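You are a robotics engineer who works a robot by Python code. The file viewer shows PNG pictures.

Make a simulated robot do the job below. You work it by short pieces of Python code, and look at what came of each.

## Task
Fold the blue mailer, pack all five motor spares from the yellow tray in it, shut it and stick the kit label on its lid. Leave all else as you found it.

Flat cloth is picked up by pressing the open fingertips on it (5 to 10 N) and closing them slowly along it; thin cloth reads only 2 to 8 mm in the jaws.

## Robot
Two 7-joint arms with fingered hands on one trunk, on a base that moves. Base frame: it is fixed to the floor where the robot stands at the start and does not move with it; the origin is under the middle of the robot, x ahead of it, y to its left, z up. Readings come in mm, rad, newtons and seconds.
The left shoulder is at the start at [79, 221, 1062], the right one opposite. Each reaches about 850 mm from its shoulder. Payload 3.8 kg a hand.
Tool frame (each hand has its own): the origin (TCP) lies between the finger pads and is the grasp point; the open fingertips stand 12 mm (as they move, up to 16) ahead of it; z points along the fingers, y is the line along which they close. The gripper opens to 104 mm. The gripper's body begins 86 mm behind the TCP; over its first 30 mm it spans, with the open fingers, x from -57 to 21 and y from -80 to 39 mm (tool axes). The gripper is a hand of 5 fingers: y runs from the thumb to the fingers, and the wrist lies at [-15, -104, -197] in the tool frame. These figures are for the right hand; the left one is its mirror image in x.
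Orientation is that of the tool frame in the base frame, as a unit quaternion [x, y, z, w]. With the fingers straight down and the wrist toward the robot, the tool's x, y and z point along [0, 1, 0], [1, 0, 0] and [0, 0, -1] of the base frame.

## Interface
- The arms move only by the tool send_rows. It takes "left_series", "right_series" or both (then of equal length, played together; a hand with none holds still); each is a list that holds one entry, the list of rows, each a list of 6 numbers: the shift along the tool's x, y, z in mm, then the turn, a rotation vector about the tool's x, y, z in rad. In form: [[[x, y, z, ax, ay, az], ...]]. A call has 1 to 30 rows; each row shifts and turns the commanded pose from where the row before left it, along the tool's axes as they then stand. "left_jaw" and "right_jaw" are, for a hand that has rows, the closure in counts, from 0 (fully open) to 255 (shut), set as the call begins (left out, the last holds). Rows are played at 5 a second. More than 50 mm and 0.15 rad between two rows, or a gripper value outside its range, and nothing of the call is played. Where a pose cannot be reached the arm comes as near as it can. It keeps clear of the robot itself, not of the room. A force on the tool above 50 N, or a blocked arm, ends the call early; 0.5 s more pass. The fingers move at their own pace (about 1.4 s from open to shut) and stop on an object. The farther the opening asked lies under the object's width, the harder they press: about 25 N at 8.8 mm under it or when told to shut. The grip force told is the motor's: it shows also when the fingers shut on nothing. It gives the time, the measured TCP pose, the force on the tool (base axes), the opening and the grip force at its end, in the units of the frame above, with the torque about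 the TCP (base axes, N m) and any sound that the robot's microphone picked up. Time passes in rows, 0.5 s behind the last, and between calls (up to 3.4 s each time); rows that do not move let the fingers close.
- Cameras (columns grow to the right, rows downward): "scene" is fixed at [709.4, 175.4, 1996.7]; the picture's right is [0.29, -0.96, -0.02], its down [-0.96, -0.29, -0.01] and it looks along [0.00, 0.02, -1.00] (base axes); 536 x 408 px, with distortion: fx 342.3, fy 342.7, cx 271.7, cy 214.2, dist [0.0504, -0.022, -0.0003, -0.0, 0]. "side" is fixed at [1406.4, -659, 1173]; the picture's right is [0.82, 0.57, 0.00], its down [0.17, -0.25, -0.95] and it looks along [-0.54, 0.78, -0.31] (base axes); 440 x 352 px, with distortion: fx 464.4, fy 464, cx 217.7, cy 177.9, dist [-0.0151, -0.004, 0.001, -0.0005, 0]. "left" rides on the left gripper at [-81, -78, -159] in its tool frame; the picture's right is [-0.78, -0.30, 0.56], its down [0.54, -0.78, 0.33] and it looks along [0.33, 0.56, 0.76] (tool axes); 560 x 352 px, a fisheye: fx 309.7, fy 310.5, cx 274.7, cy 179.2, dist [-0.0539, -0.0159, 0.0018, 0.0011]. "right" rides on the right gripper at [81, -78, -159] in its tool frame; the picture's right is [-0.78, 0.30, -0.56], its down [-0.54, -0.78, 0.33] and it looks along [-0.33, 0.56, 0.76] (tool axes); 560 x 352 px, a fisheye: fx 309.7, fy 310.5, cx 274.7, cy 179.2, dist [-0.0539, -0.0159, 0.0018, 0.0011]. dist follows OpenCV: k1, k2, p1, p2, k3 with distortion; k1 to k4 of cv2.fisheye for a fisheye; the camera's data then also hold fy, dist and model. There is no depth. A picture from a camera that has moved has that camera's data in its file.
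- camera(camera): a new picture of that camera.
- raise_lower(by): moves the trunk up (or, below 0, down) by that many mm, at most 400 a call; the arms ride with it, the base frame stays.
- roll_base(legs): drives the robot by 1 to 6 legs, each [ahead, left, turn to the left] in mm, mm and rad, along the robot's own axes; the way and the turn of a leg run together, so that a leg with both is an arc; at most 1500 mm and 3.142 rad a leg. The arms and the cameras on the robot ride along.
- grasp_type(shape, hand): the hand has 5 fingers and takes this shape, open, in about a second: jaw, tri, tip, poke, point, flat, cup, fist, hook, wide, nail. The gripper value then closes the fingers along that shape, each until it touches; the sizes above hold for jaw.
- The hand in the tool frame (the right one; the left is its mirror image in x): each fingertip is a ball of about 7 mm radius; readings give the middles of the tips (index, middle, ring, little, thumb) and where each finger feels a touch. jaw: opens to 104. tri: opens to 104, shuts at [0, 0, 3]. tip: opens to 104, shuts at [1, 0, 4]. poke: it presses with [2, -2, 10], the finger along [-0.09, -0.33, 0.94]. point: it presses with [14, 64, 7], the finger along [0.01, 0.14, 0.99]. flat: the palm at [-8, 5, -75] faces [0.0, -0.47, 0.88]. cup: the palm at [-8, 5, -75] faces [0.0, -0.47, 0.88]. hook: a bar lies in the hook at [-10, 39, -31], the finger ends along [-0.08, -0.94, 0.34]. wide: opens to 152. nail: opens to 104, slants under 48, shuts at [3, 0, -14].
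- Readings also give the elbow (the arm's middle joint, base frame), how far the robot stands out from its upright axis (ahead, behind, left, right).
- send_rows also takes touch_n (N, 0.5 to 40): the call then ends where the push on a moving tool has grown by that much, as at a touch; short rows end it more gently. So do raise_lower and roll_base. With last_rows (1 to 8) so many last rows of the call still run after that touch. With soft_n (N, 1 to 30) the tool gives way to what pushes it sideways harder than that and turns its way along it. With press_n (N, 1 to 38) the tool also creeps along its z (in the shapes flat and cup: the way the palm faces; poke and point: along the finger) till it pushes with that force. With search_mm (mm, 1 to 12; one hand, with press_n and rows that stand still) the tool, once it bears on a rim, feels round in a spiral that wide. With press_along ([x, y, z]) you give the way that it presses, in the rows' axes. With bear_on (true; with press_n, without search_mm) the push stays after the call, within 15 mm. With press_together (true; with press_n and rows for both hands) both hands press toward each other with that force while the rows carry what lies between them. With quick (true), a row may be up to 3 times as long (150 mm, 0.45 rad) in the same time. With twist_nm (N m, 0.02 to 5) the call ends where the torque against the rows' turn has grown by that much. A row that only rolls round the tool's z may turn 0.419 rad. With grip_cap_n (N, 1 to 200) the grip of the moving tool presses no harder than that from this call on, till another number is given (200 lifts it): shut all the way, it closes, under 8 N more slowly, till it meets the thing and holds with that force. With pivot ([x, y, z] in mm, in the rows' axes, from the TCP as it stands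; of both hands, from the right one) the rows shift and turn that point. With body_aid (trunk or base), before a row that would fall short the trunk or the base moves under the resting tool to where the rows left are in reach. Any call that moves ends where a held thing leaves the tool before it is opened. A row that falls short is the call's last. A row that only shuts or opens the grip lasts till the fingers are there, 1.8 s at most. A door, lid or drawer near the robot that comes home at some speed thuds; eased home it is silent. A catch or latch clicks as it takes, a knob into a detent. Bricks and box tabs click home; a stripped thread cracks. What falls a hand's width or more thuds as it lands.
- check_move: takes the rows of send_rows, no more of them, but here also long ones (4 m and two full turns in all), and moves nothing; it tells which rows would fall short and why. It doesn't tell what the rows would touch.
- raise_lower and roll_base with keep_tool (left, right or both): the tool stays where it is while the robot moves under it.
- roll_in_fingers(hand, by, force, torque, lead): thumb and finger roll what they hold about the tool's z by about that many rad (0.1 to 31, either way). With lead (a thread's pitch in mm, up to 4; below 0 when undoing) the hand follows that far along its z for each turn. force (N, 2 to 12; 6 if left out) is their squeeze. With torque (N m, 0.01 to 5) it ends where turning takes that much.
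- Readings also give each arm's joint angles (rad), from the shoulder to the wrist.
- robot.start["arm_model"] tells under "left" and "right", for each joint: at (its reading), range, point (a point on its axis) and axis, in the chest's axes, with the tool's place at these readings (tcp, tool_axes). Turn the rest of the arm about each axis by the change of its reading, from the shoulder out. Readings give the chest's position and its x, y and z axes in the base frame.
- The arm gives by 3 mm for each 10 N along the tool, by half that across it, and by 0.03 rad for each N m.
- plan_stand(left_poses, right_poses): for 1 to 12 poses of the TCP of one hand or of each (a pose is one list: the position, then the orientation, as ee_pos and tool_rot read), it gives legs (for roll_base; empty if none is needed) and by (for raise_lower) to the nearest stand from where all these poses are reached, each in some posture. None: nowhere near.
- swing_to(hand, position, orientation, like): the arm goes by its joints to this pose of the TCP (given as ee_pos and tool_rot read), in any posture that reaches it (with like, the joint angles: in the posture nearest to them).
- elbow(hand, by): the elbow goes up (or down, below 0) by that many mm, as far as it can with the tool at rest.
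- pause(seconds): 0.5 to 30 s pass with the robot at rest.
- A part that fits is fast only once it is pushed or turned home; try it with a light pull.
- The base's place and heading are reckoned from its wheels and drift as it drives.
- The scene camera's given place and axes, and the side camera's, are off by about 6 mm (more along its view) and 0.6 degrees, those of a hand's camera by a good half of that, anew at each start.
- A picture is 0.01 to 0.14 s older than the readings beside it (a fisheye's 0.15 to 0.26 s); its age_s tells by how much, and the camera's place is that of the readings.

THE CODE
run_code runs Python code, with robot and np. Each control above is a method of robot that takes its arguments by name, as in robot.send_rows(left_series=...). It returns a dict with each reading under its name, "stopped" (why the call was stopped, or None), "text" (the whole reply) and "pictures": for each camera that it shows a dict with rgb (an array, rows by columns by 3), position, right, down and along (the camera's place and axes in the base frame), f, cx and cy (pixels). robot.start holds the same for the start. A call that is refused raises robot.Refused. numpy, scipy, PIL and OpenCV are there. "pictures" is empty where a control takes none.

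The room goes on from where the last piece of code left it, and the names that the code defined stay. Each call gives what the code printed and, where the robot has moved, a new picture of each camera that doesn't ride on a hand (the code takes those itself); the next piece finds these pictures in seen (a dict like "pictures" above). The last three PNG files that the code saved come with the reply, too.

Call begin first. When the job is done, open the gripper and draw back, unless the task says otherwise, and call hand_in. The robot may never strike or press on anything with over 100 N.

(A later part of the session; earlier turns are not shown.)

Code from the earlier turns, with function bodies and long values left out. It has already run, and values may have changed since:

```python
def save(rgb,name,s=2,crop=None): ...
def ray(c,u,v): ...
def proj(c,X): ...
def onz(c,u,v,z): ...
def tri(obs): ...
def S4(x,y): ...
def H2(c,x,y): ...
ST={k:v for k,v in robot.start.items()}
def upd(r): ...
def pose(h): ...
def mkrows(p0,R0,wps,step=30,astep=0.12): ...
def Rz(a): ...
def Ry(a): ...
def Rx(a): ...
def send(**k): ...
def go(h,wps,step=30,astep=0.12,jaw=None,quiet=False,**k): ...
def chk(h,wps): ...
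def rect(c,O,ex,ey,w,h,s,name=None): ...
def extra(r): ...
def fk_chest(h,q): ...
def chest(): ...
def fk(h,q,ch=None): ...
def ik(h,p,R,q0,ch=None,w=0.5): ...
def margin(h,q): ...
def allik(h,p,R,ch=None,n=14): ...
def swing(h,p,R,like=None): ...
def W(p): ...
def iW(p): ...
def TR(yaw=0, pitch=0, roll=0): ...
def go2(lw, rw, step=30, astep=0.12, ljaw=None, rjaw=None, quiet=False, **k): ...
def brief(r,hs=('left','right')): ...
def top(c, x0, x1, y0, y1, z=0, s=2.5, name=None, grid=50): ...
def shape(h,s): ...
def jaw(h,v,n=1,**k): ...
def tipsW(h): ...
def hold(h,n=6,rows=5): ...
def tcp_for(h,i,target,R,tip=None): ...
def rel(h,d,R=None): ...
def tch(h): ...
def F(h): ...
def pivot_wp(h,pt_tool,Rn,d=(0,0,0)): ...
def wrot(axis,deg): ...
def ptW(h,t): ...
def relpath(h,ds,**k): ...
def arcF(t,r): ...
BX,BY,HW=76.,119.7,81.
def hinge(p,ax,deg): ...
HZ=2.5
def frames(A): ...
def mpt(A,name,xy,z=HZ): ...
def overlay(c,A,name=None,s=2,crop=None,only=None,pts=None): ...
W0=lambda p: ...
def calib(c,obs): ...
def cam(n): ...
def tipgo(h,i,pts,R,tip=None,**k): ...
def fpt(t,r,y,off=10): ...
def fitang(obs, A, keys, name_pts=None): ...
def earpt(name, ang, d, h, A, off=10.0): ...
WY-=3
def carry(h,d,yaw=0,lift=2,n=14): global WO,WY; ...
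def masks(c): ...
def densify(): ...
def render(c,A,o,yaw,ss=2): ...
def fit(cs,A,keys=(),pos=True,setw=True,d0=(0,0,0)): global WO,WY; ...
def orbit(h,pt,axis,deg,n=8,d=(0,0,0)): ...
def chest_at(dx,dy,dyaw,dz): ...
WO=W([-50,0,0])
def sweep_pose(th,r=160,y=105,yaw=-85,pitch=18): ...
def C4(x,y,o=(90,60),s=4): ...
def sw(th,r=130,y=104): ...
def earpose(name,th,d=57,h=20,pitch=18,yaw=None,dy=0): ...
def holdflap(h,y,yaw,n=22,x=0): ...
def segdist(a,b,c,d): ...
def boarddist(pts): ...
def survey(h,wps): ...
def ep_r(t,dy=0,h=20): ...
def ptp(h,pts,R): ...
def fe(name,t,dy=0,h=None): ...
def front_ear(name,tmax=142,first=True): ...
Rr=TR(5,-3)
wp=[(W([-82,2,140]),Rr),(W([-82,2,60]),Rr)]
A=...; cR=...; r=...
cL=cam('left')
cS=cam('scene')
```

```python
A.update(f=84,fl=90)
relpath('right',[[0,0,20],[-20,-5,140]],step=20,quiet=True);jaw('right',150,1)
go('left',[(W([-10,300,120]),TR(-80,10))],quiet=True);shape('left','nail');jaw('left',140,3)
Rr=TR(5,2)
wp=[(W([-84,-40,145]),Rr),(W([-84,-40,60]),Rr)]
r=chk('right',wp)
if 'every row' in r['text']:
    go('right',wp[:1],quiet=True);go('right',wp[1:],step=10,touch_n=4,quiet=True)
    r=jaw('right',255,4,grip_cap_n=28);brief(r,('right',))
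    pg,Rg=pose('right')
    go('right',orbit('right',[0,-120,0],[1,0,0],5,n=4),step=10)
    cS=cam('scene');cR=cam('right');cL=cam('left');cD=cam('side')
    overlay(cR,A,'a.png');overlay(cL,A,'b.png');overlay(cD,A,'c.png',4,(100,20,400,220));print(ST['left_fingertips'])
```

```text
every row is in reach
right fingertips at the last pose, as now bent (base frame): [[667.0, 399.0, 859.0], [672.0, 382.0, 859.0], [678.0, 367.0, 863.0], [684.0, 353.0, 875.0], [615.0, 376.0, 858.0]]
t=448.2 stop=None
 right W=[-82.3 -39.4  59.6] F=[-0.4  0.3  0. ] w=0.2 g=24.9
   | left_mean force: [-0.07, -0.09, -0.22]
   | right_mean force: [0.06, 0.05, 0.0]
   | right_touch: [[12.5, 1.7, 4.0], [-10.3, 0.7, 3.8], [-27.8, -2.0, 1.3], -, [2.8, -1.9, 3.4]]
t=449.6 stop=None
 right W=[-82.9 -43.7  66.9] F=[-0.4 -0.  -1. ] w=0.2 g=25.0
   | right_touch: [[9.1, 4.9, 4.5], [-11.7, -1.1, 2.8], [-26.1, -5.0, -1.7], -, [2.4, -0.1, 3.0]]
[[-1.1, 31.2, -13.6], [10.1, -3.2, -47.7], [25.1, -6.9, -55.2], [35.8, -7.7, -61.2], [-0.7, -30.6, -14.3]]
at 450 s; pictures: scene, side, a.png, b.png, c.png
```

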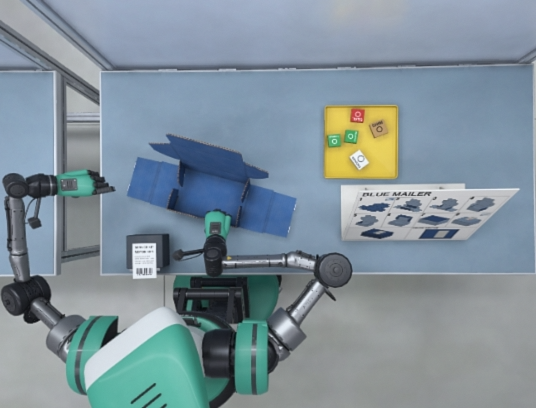

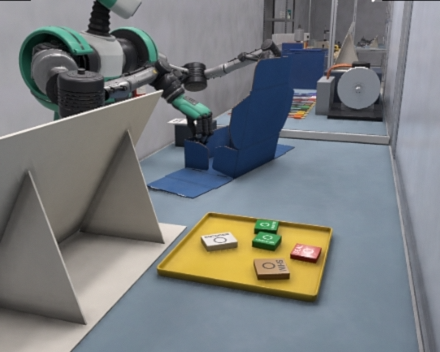

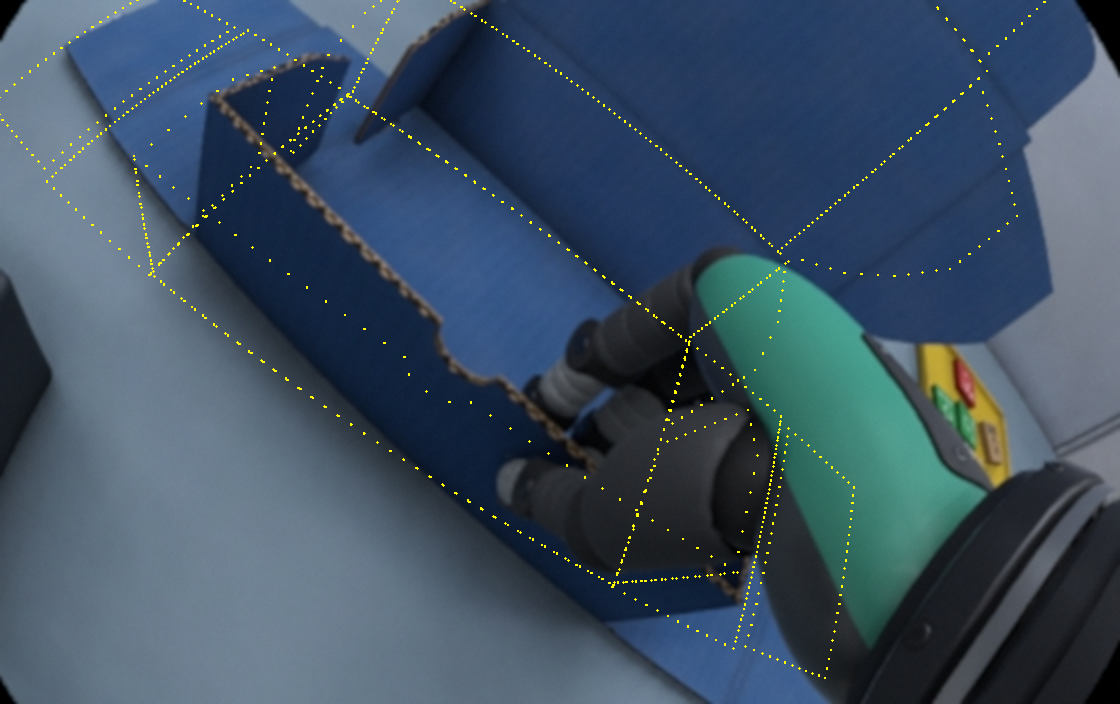

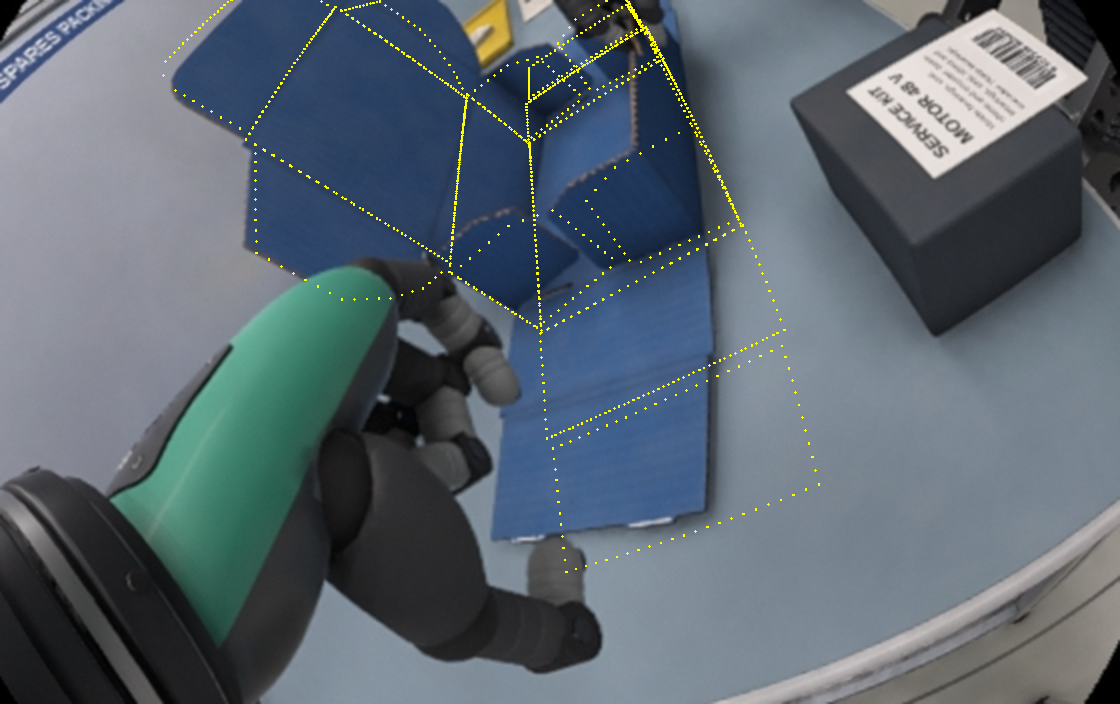

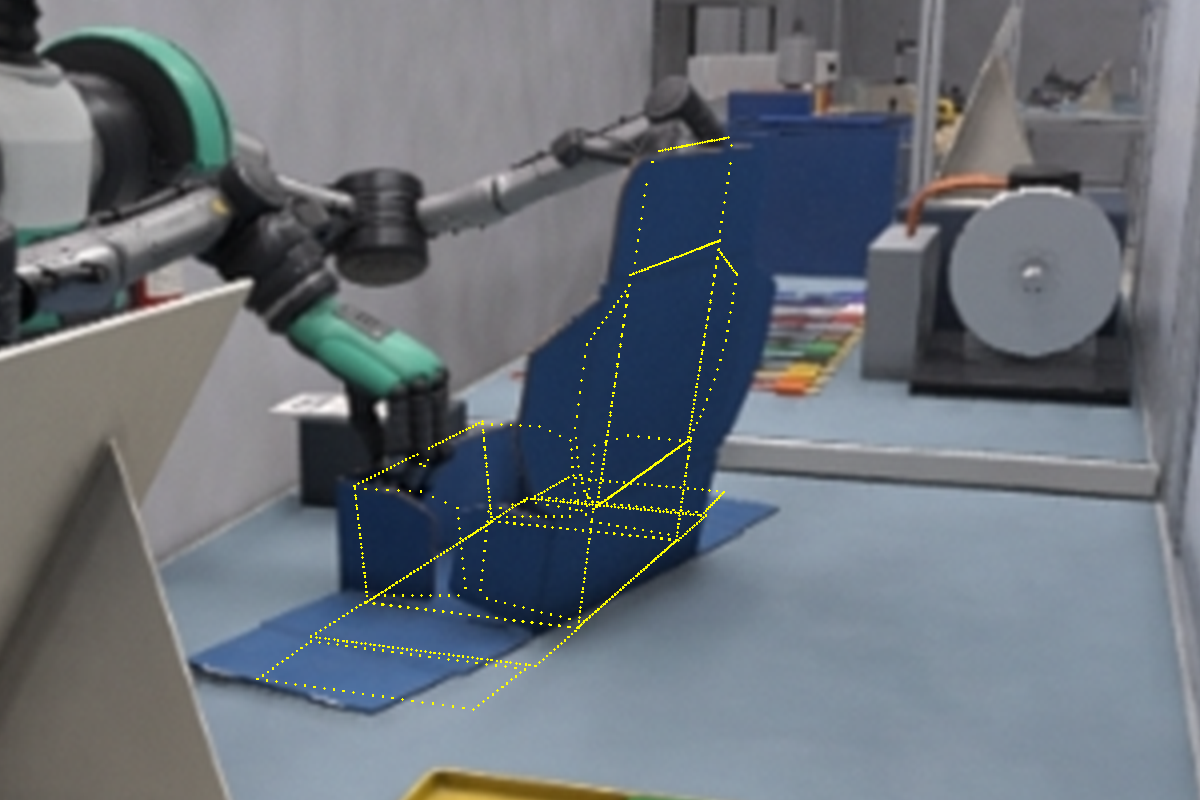

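```python
go('right',[(pg,Rg)],step=10,quiet=True)
jaw('right',150,3);relpath('right',[[0,0,50],[-5,0,90]],quiet=True)
shape('right','tri');jaw('right',150,3);print(ST['right_fingertips'])
A.update(f=88)
cS=cam('scene');cR=cam('right');cL=cam('left');A=fit([cS],A,d0=(0,-8,-12));A=fit([cS,cR,cL],A,['b'])
overlay(cR,A,'a.png');overlay(cL,A,'b.png');overlay(cS,A,'c.png',6,(120,130,300,260));print(WO,WY)
```

```text
[[9.0, 27.3, 3.9], [-9.4, 27.8, 4.1], [-25.1, -7.2, -54.4], [-36.4, -7.6, -62.6], [0.1, -29.1, 2.8]]
fit [  6.5 -22.3 -14.1] {} 1130
fit [-2.3  1.7  0. ] {'b': np.float64(83.1)} 4071
[725.47 421.58 801.  ] -1.7469072808846116
at 456 s; pictures: scene, side, a.png, b.png, c.png
```

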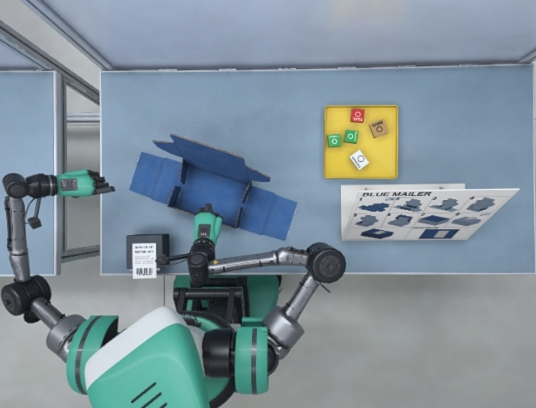

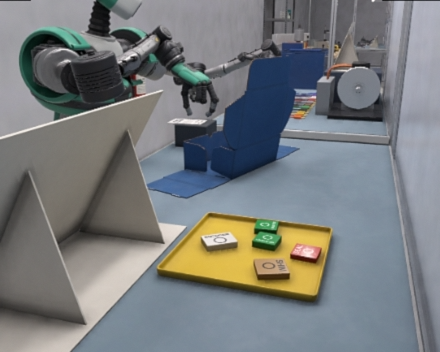

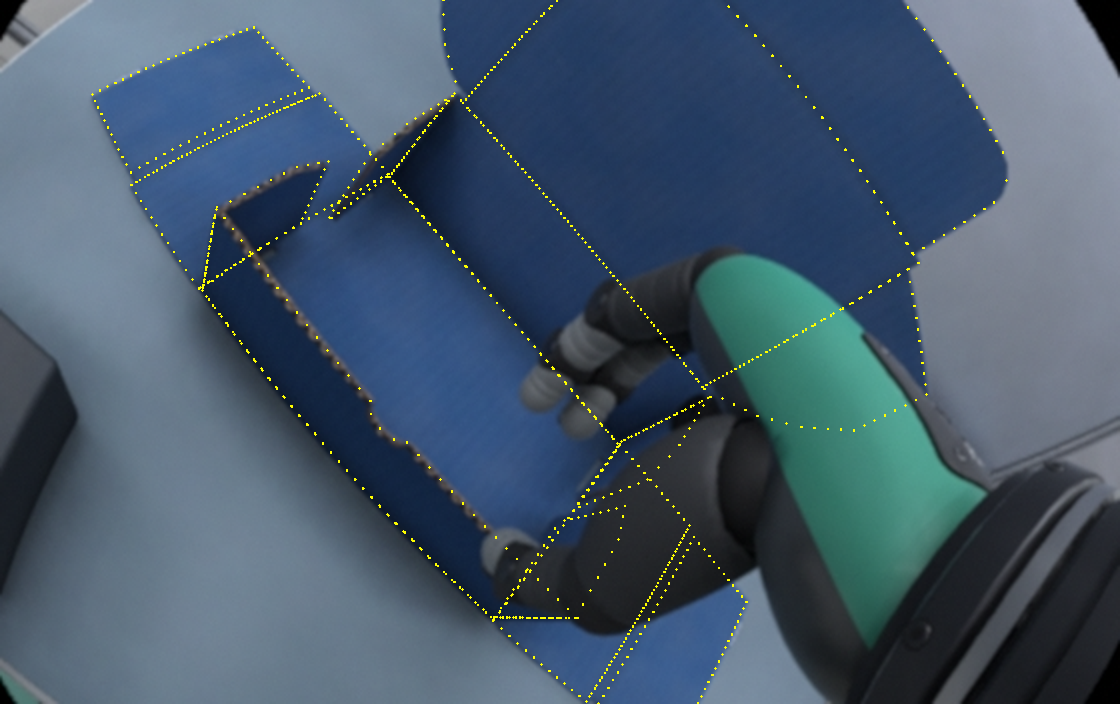

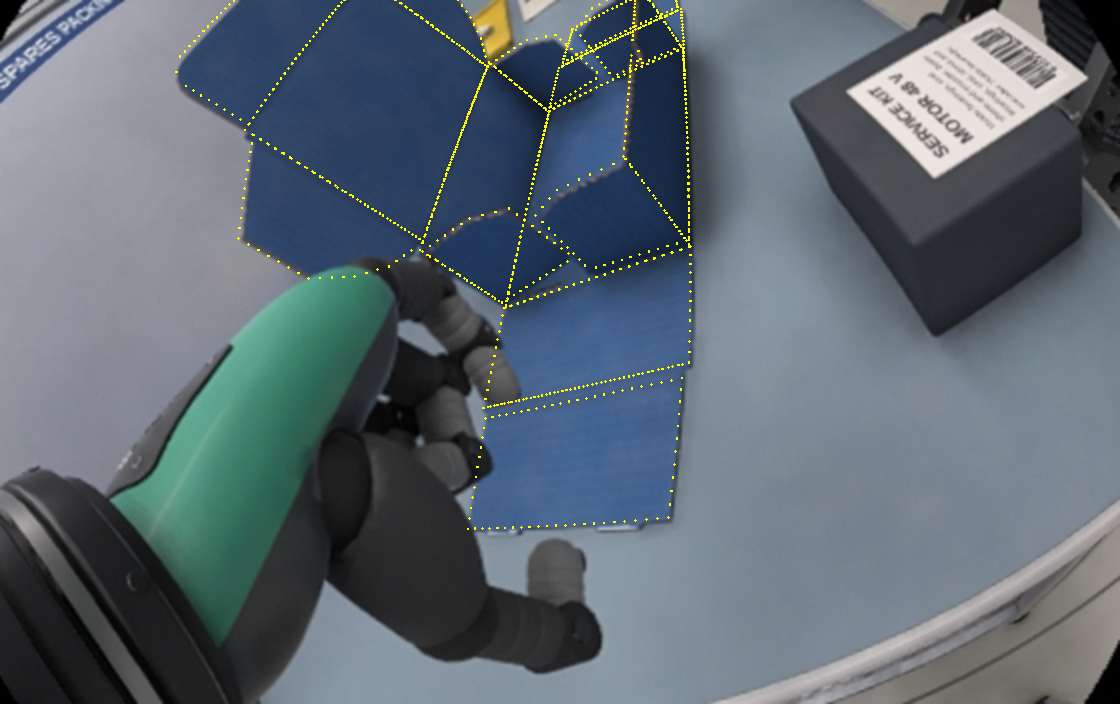

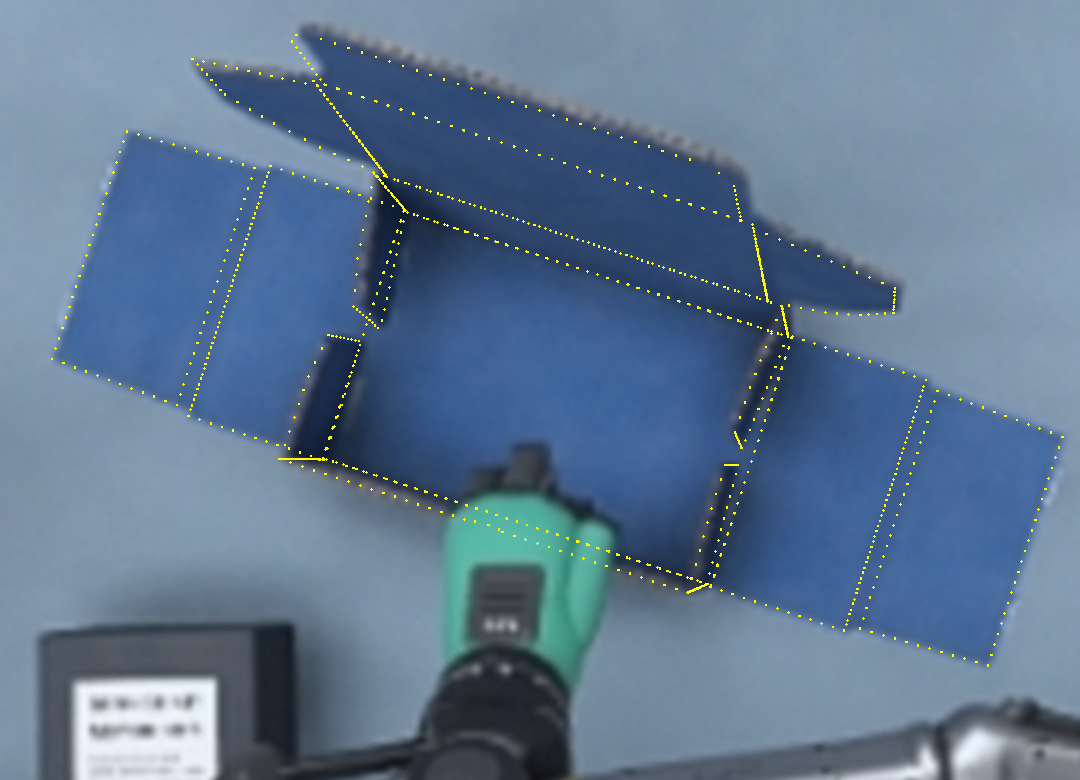

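```python
def pinch_front(h,y,cap=20,z=61):
    Rr=TR(0,0);x=mpt(A,'f',(-BX-z,y),1)[0]
    wp=[(W([x,y,140]),Rr),(W([x,y,z]),Rr)]
    r=chk(h,wp)
    if 'every row' not in r['text']: raise Exception('reach')
    go(h,wp[:1],quiet=True);go(h,wp[1:],step=10,touch_n=4,quiet=True)
    r=jaw(h,255,4,grip_cap_n=cap);brief(r,(h,))
pinch_front('right',-35)
p,R=pose('right');c0=WO.copy()
go('right',[(p+[0,0,1],R),(p+[0,0,1],Rz(21)*R),(p,Rz(21)*R)],astep=0.04)
WO=p+Rz(19).apply(c0-p);WO[2]=801;WY+=19
cS=cam('scene');A=fit([cS],A);print(WO,WY)
overlay(cS,A,'c.png',6,(120,130,300,260));overlay(cam('right'),A,'a.png');
```

```text
every row is in reach
right fingertips at the last pose, as now bent (base frame): [[673.0, 397.0, 857.0], [673.0, 379.0, 857.0], [637.0, 364.0, 917.0], [636.0, 352.0, 924.0], [616.0, 389.0, 859.0]]
t=463.6 stop=None
 right W=[-78.5 -34.9  60.4] F=[-0.4 -0.3  0. ] w=0.0 g=19.9
   | left_mean force: [0.09, 0.02, -0.04]
   | right_mean force: [0.13, 0.06, 0.06]
   | right_touch: [[7.1, -1.3, 4.2], [-9.8, -0.9, 3.1], -, -, [0.0, -3.8, 1.6]]
t=466.5 stop=None
 right W=[-79.2 -33.7  61. ] F=[-0.2  1.4  1.1] w=0.0 g=20.5
   | right_touch: [[10.8, -2.4, 4.0], [-10.0, -0.8, 2.9], -, -, [0.5, -3.7, 3.5]]
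fit [-5.2  4.8  2.9] {} 1151
[704.19 448.78 801.  ] 20.120103517077418
at 467 s; pictures: scene, side, c.png, a.png
```

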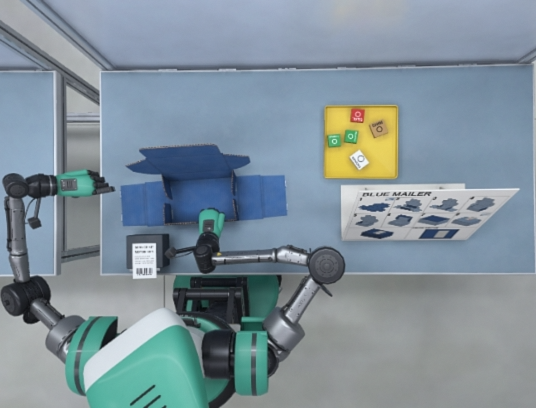

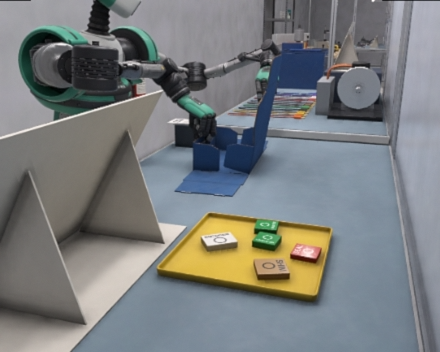

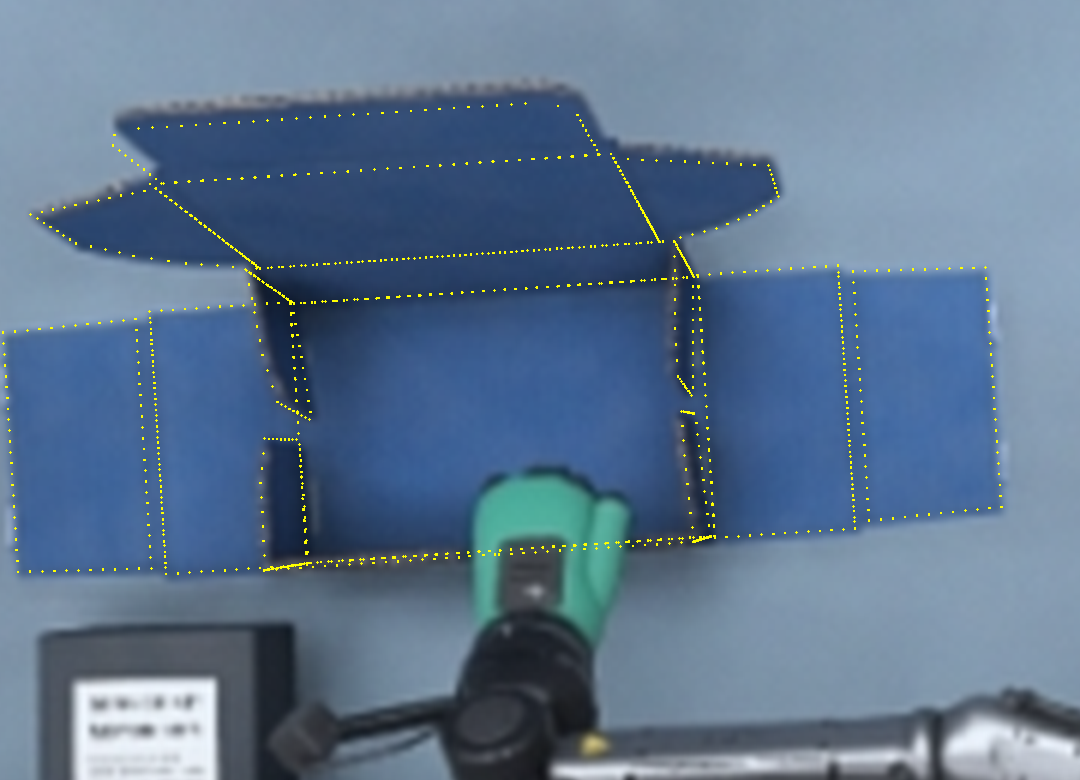

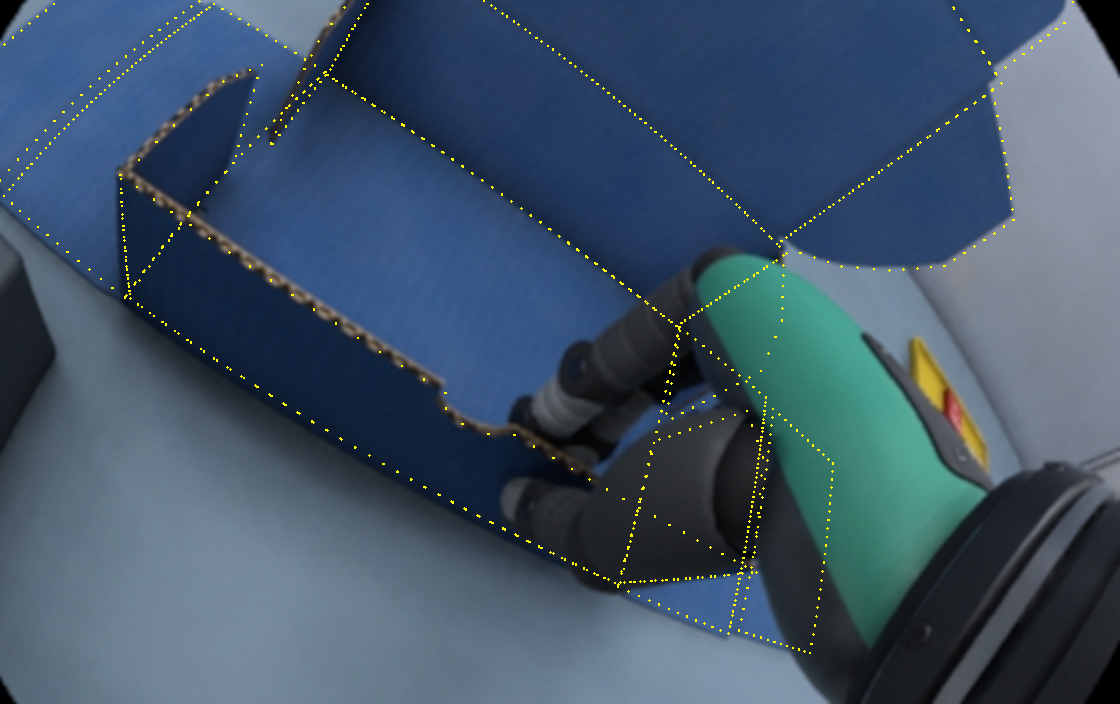

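```python
p,R=pose('right');c0=WO.copy()
go('right',[(p,Rz(-3)*R)],astep=0.03,quiet=True)
WO=p+Rz(-3).apply(c0-p);WO[2]=801;WY-=3
A=fit([cam('scene')],A);print(WY)
pg,Rg=pose('right')
Rl=TR(-88,22)
TT=np.array(ST['left_fingertips'][4])
tipgo('left',4,[[-12,325,110]],Rl,quiet=True)
go('right',orbit('right',[79,0,0],[0,1,0],20,n=6),step=10)
wp=[(tcp_for('left',4,p,Rl),Rl) for p in ([-12,315,40],[-12,312,19])]
r=chk('left',wp)
go('left',wp,step=8,touch_n=2.5)
cL=cam('left');cD=cam('side');cS=cam('scene')
save(cL['rgb'],'a.png');save(cD['rgb'],'b.png',4,(100,20,400,220));print(tipsW('left').round())
```

```text
fit [-2.   2.1  3.3] {} 1169
20.395485057108434
t=469.7 stop=None
 right W=[-45.  -32.5 108.1] F=[0.2 0.2 0.3] w=0.0 g=20.1
   | right_touch: [[10.7, -3.9, 3.4], [-11.1, 0.2, 3.3], -, -, [-1.6, -4.2, 3.2]]
every row is in reach
left fingertips at the last pose, as now bent (base frame): [[606.0, 682.0, 841.0], [598.0, 727.0, 859.0], [611.0, 739.0, 865.0], [619.0, 746.0, 871.0], [584.0, 735.0, 818.0]]
t=473.9 stop=None
 left W=[-10.9 279.1  15.7] F=[-0.3 -0.3 -0.6] w=47.6 g=0.0
   | right_touch: [-, -, -, -, [-3.2, -6.4, 2.5]]
[[-11. 255.  40.]
 [ -2. 300.  59.]
 [ 13. 307.  64.]
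 [ 24. 311.  70.]
 [-13. 313.  17.]]
at 474 s; pictures: scene, side, a.png, b.png
```

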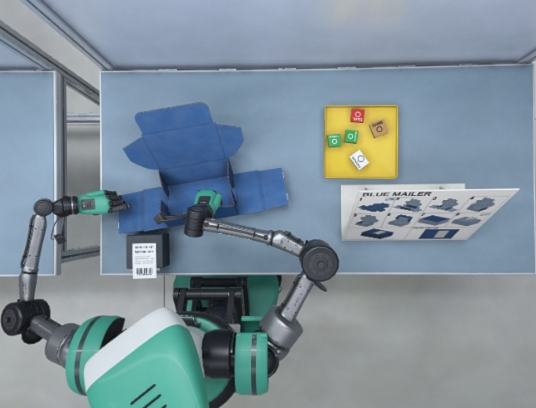

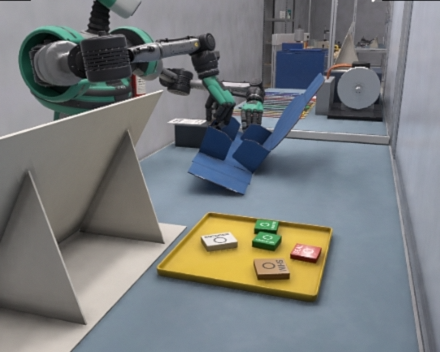

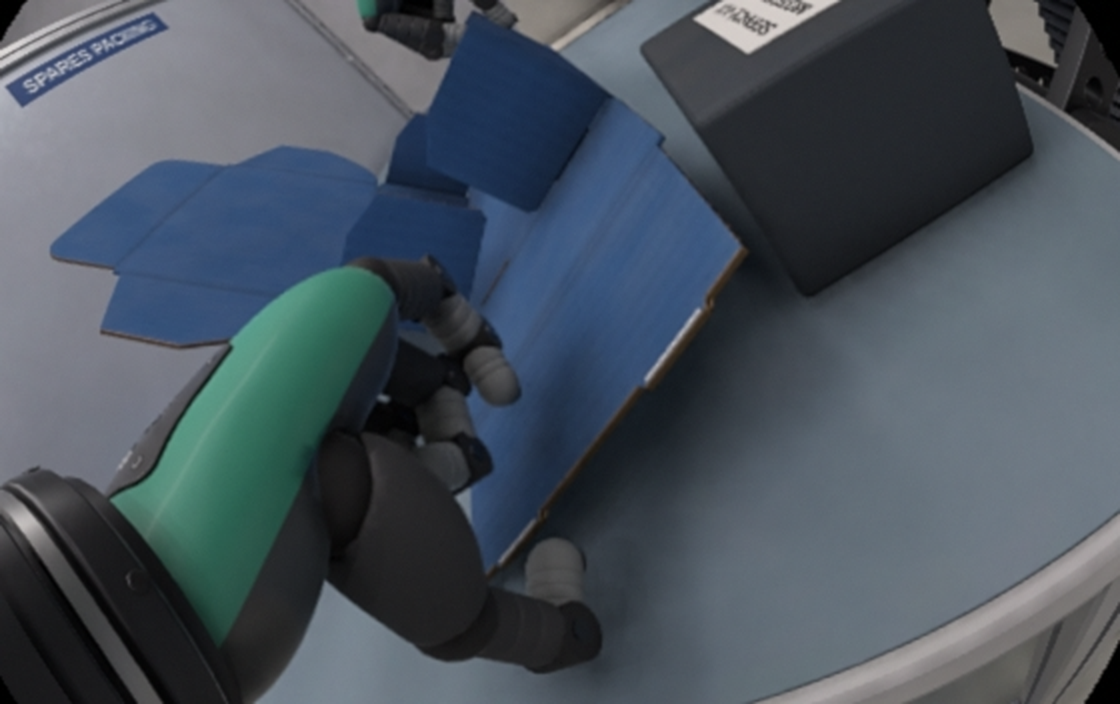

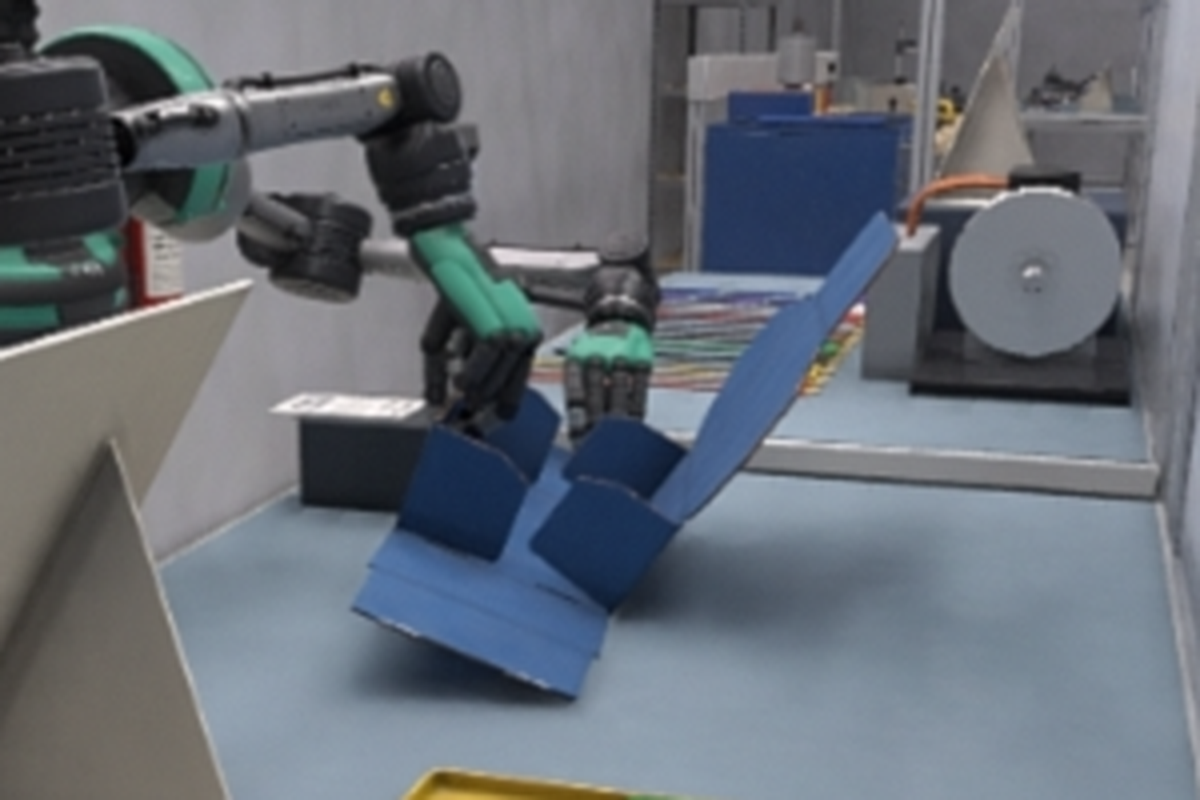

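```python
tipgo('left',4,[[-12,279,17]],Rl,step=5,touch_n=3)
go('right',orbit('right',[79,0,0],[0,1,0],-20,n=8),step=10)
hold('right',14,6)
cL=cam('left');cD=cam('side');cS=cam('scene');cR=cam('right')
A.update(sl=6,rl=2,il=2)
A=fit([cS,cL,cR,cD],A,['b','sl'])
overlay(cL,A,'a.png');overlay(cD,A,'b.png',4,(100,20,400,220));overlay(cR,A,'c.png');print(tipsW('left').round())
```

```text
t=475.7 stop=None
 left W=[ -8.3 245.2  16.5] F=[ 0.2  0.7 -0.9] w=47.7 g=0.0
   | right_touch: [[-0.1, 2.4, 3.1], -, -, -, [-2.3, -6.3, 3.1]]
t=477.7 stop=None
 right W=[-73.7 -33.3  60.7] F=[ 0.7 -0.5  0.4] w=0.0 g=20.3
   | left_touch: [-, -, -, -, [-0.9, -27.5, -19.2]]
   | right_touch: [[-0.4, 1.9, 3.0], -, -, -, [-1.6, -6.1, 2.9]]
t=479.3 stop=None
 right W=[-73.  -34.2  58.3] F=[ 0.8 -3.7 12.8] w=0.0 g=19.9
   | left_mean force: [0.14, 0.21, -0.69]
   | left_touch: [-, -, -, -, [-0.8, -28.6, -20.5]]
   | right_mean force: [0.66, -2.52, 12.51]
   | right_still pressing with: 14
   | right_touch: [[6.8, -3.3, 3.0], [-7.5, -0.5, 1.9], -, -, [2.2, -4.4, 3.4]]
fit [-5.2  3.9  3.9] {'b': np.float64(75.1), 'sl': np.float64(7.3)} 7539
[[ 10. 217.  40.]
 [ 22. 261.  59.]
 [ 37. 267.  64.]
 [ 48. 270.  69.]
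 [ 12. 276.  16.]]
at 479 s; pictures: scene, side, a.png, b.png, c.png
```

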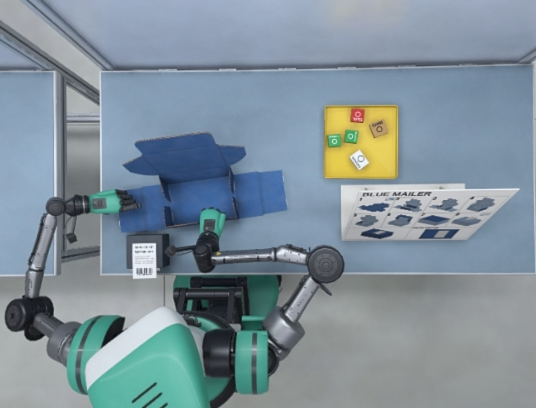

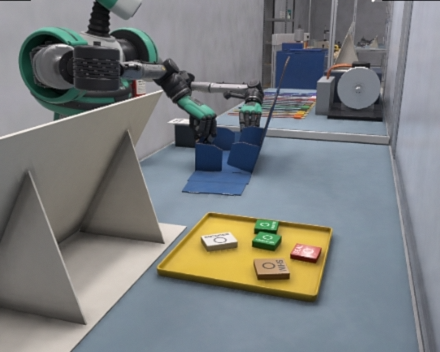

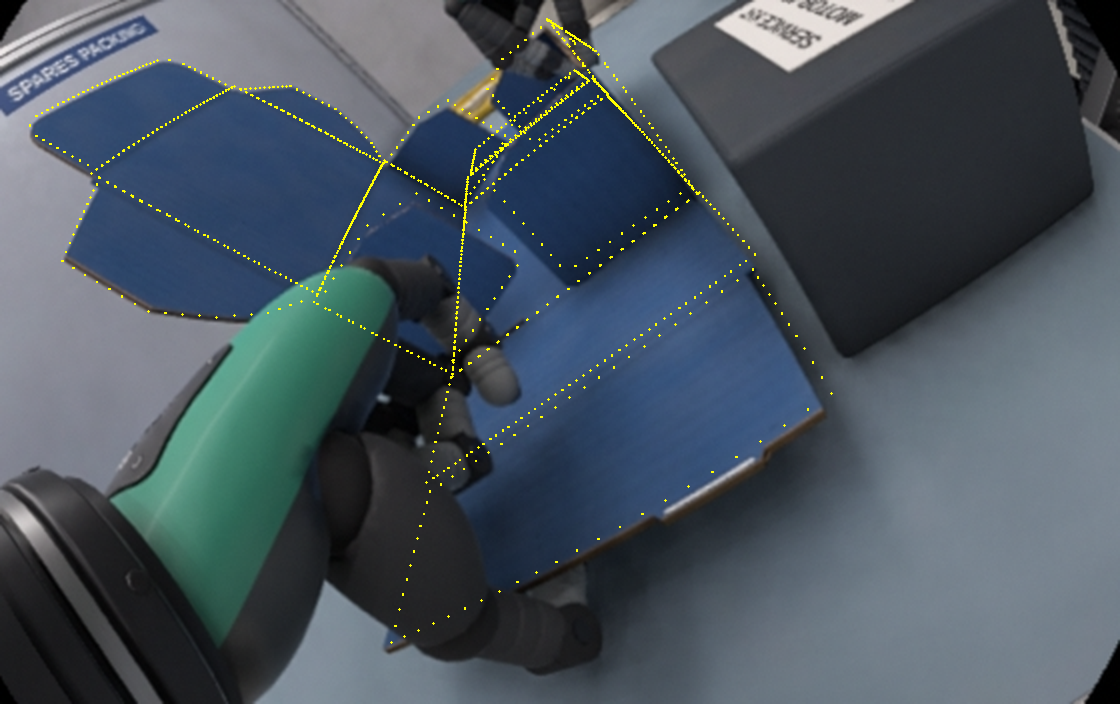

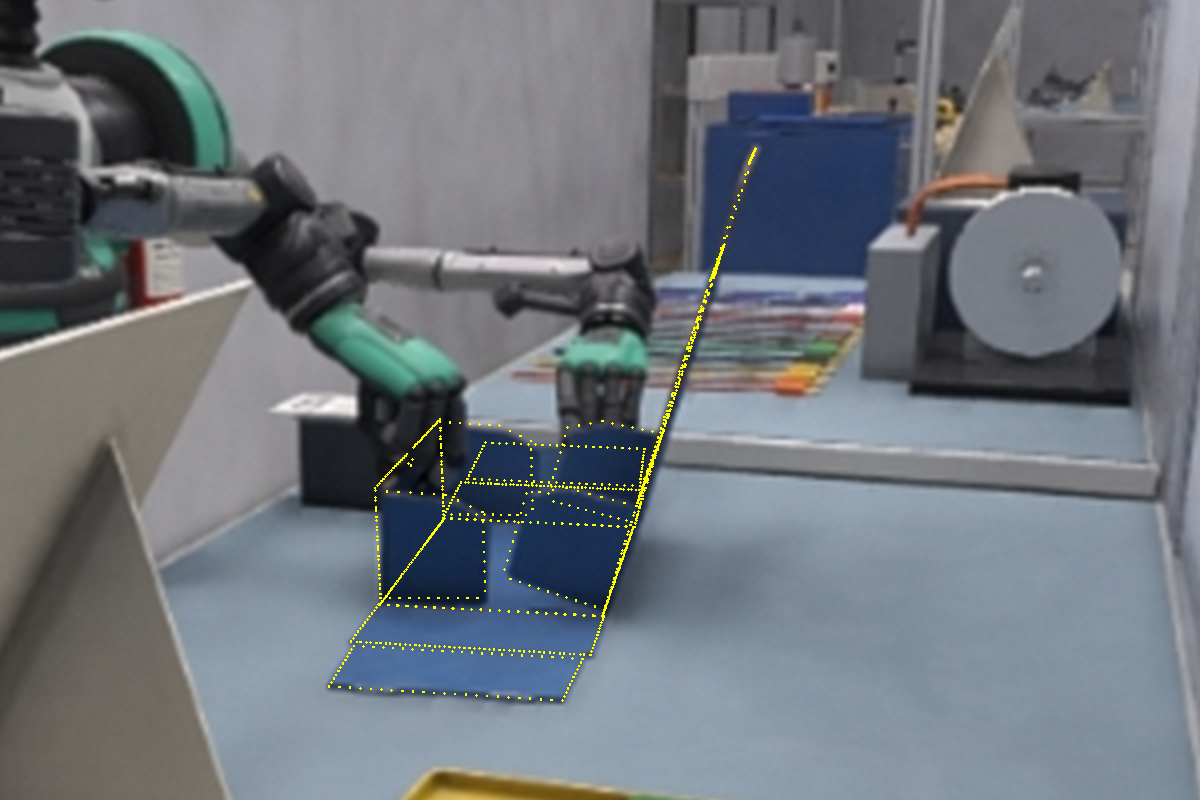

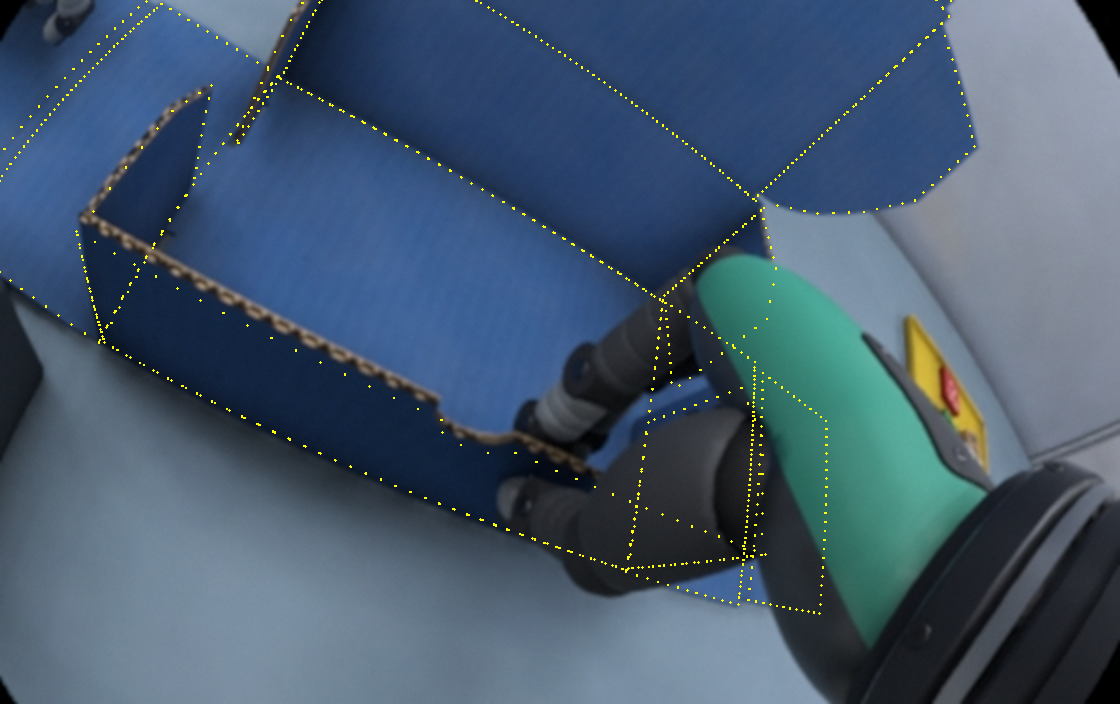

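```python
A.update(f=91)
def sidept(s,beta,r=150,off=9.5,x=0):
    a=np.radians(beta);return [x,s*(BY+r*np.cos(a)+off*np.sin(a)),HZ+r*np.sin(a)-off*np.cos(a)]
def thumb_sweep(h,b0,b1,x=0,yaw=88):
    s=1 if h=='left' else -1
    wp=[]
    for b in list(np.arange(b0,b1,5))+[b1]:
        R=TR(-s*yaw,np.interp(b,[10,60],[22,10]));wp.append((tcp_for(h,4,sidept(s,b,np.interp(b,[10,30,60],[154,151,149]),x=x),R),R))
    return wp
wp=thumb_sweep('left',12,88,x=8,yaw=90)
r=chk('left',wp[::2])
if 'every row' in r['text']:
    for i in range(0,len(wp),6):
        go('left',wp[i:i+6],step=12,quiet=True);print(tipsW('left')[4].round(),F('left'),tch('left'),F('right'))
cL=cam('left');cD=cam('side');cS=cam('scene');cR=cam('right')
A.update(sl=78,rl=10,il=10)
overlay(cL,A,'a.png');overlay(cD,A,'b.png',4,(100,20,400,220));overlay(cR,A,'c.png');
```

```text
every row is in reach
left fingertips at the last pose, as now bent (base frame): [[676.0, 518.0, 962.0], [669.0, 558.0, 989.0], [682.0, 569.0, 996.0], [691.0, 576.0, 1003.0], [651.0, 574.0, 951.0]]
[  7. 244.  85.] [ 0.3  0.1 -1. ] ['left_touch: [-, -, -, -, [-1.0, -24.4, -17.8]]'] [-0.7 -4.6 13.8]
[  7. 185. 137.] [ 0.2 -0.5 -1.1] ['left_touch: [-, -, -, -, [-2.3, -24.3, -15.4]]'] [-0.1 -5.  13.8]
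[ 11. 136. 148.] [-1.   1.8  0.1] ['left_touch: [-, -, -, -, [-0.4, -25.3, -9.6]]'] [-0.4 -3.9 14. ]
at 488 s; pictures: scene, side, a.png, b.png, c.png
```

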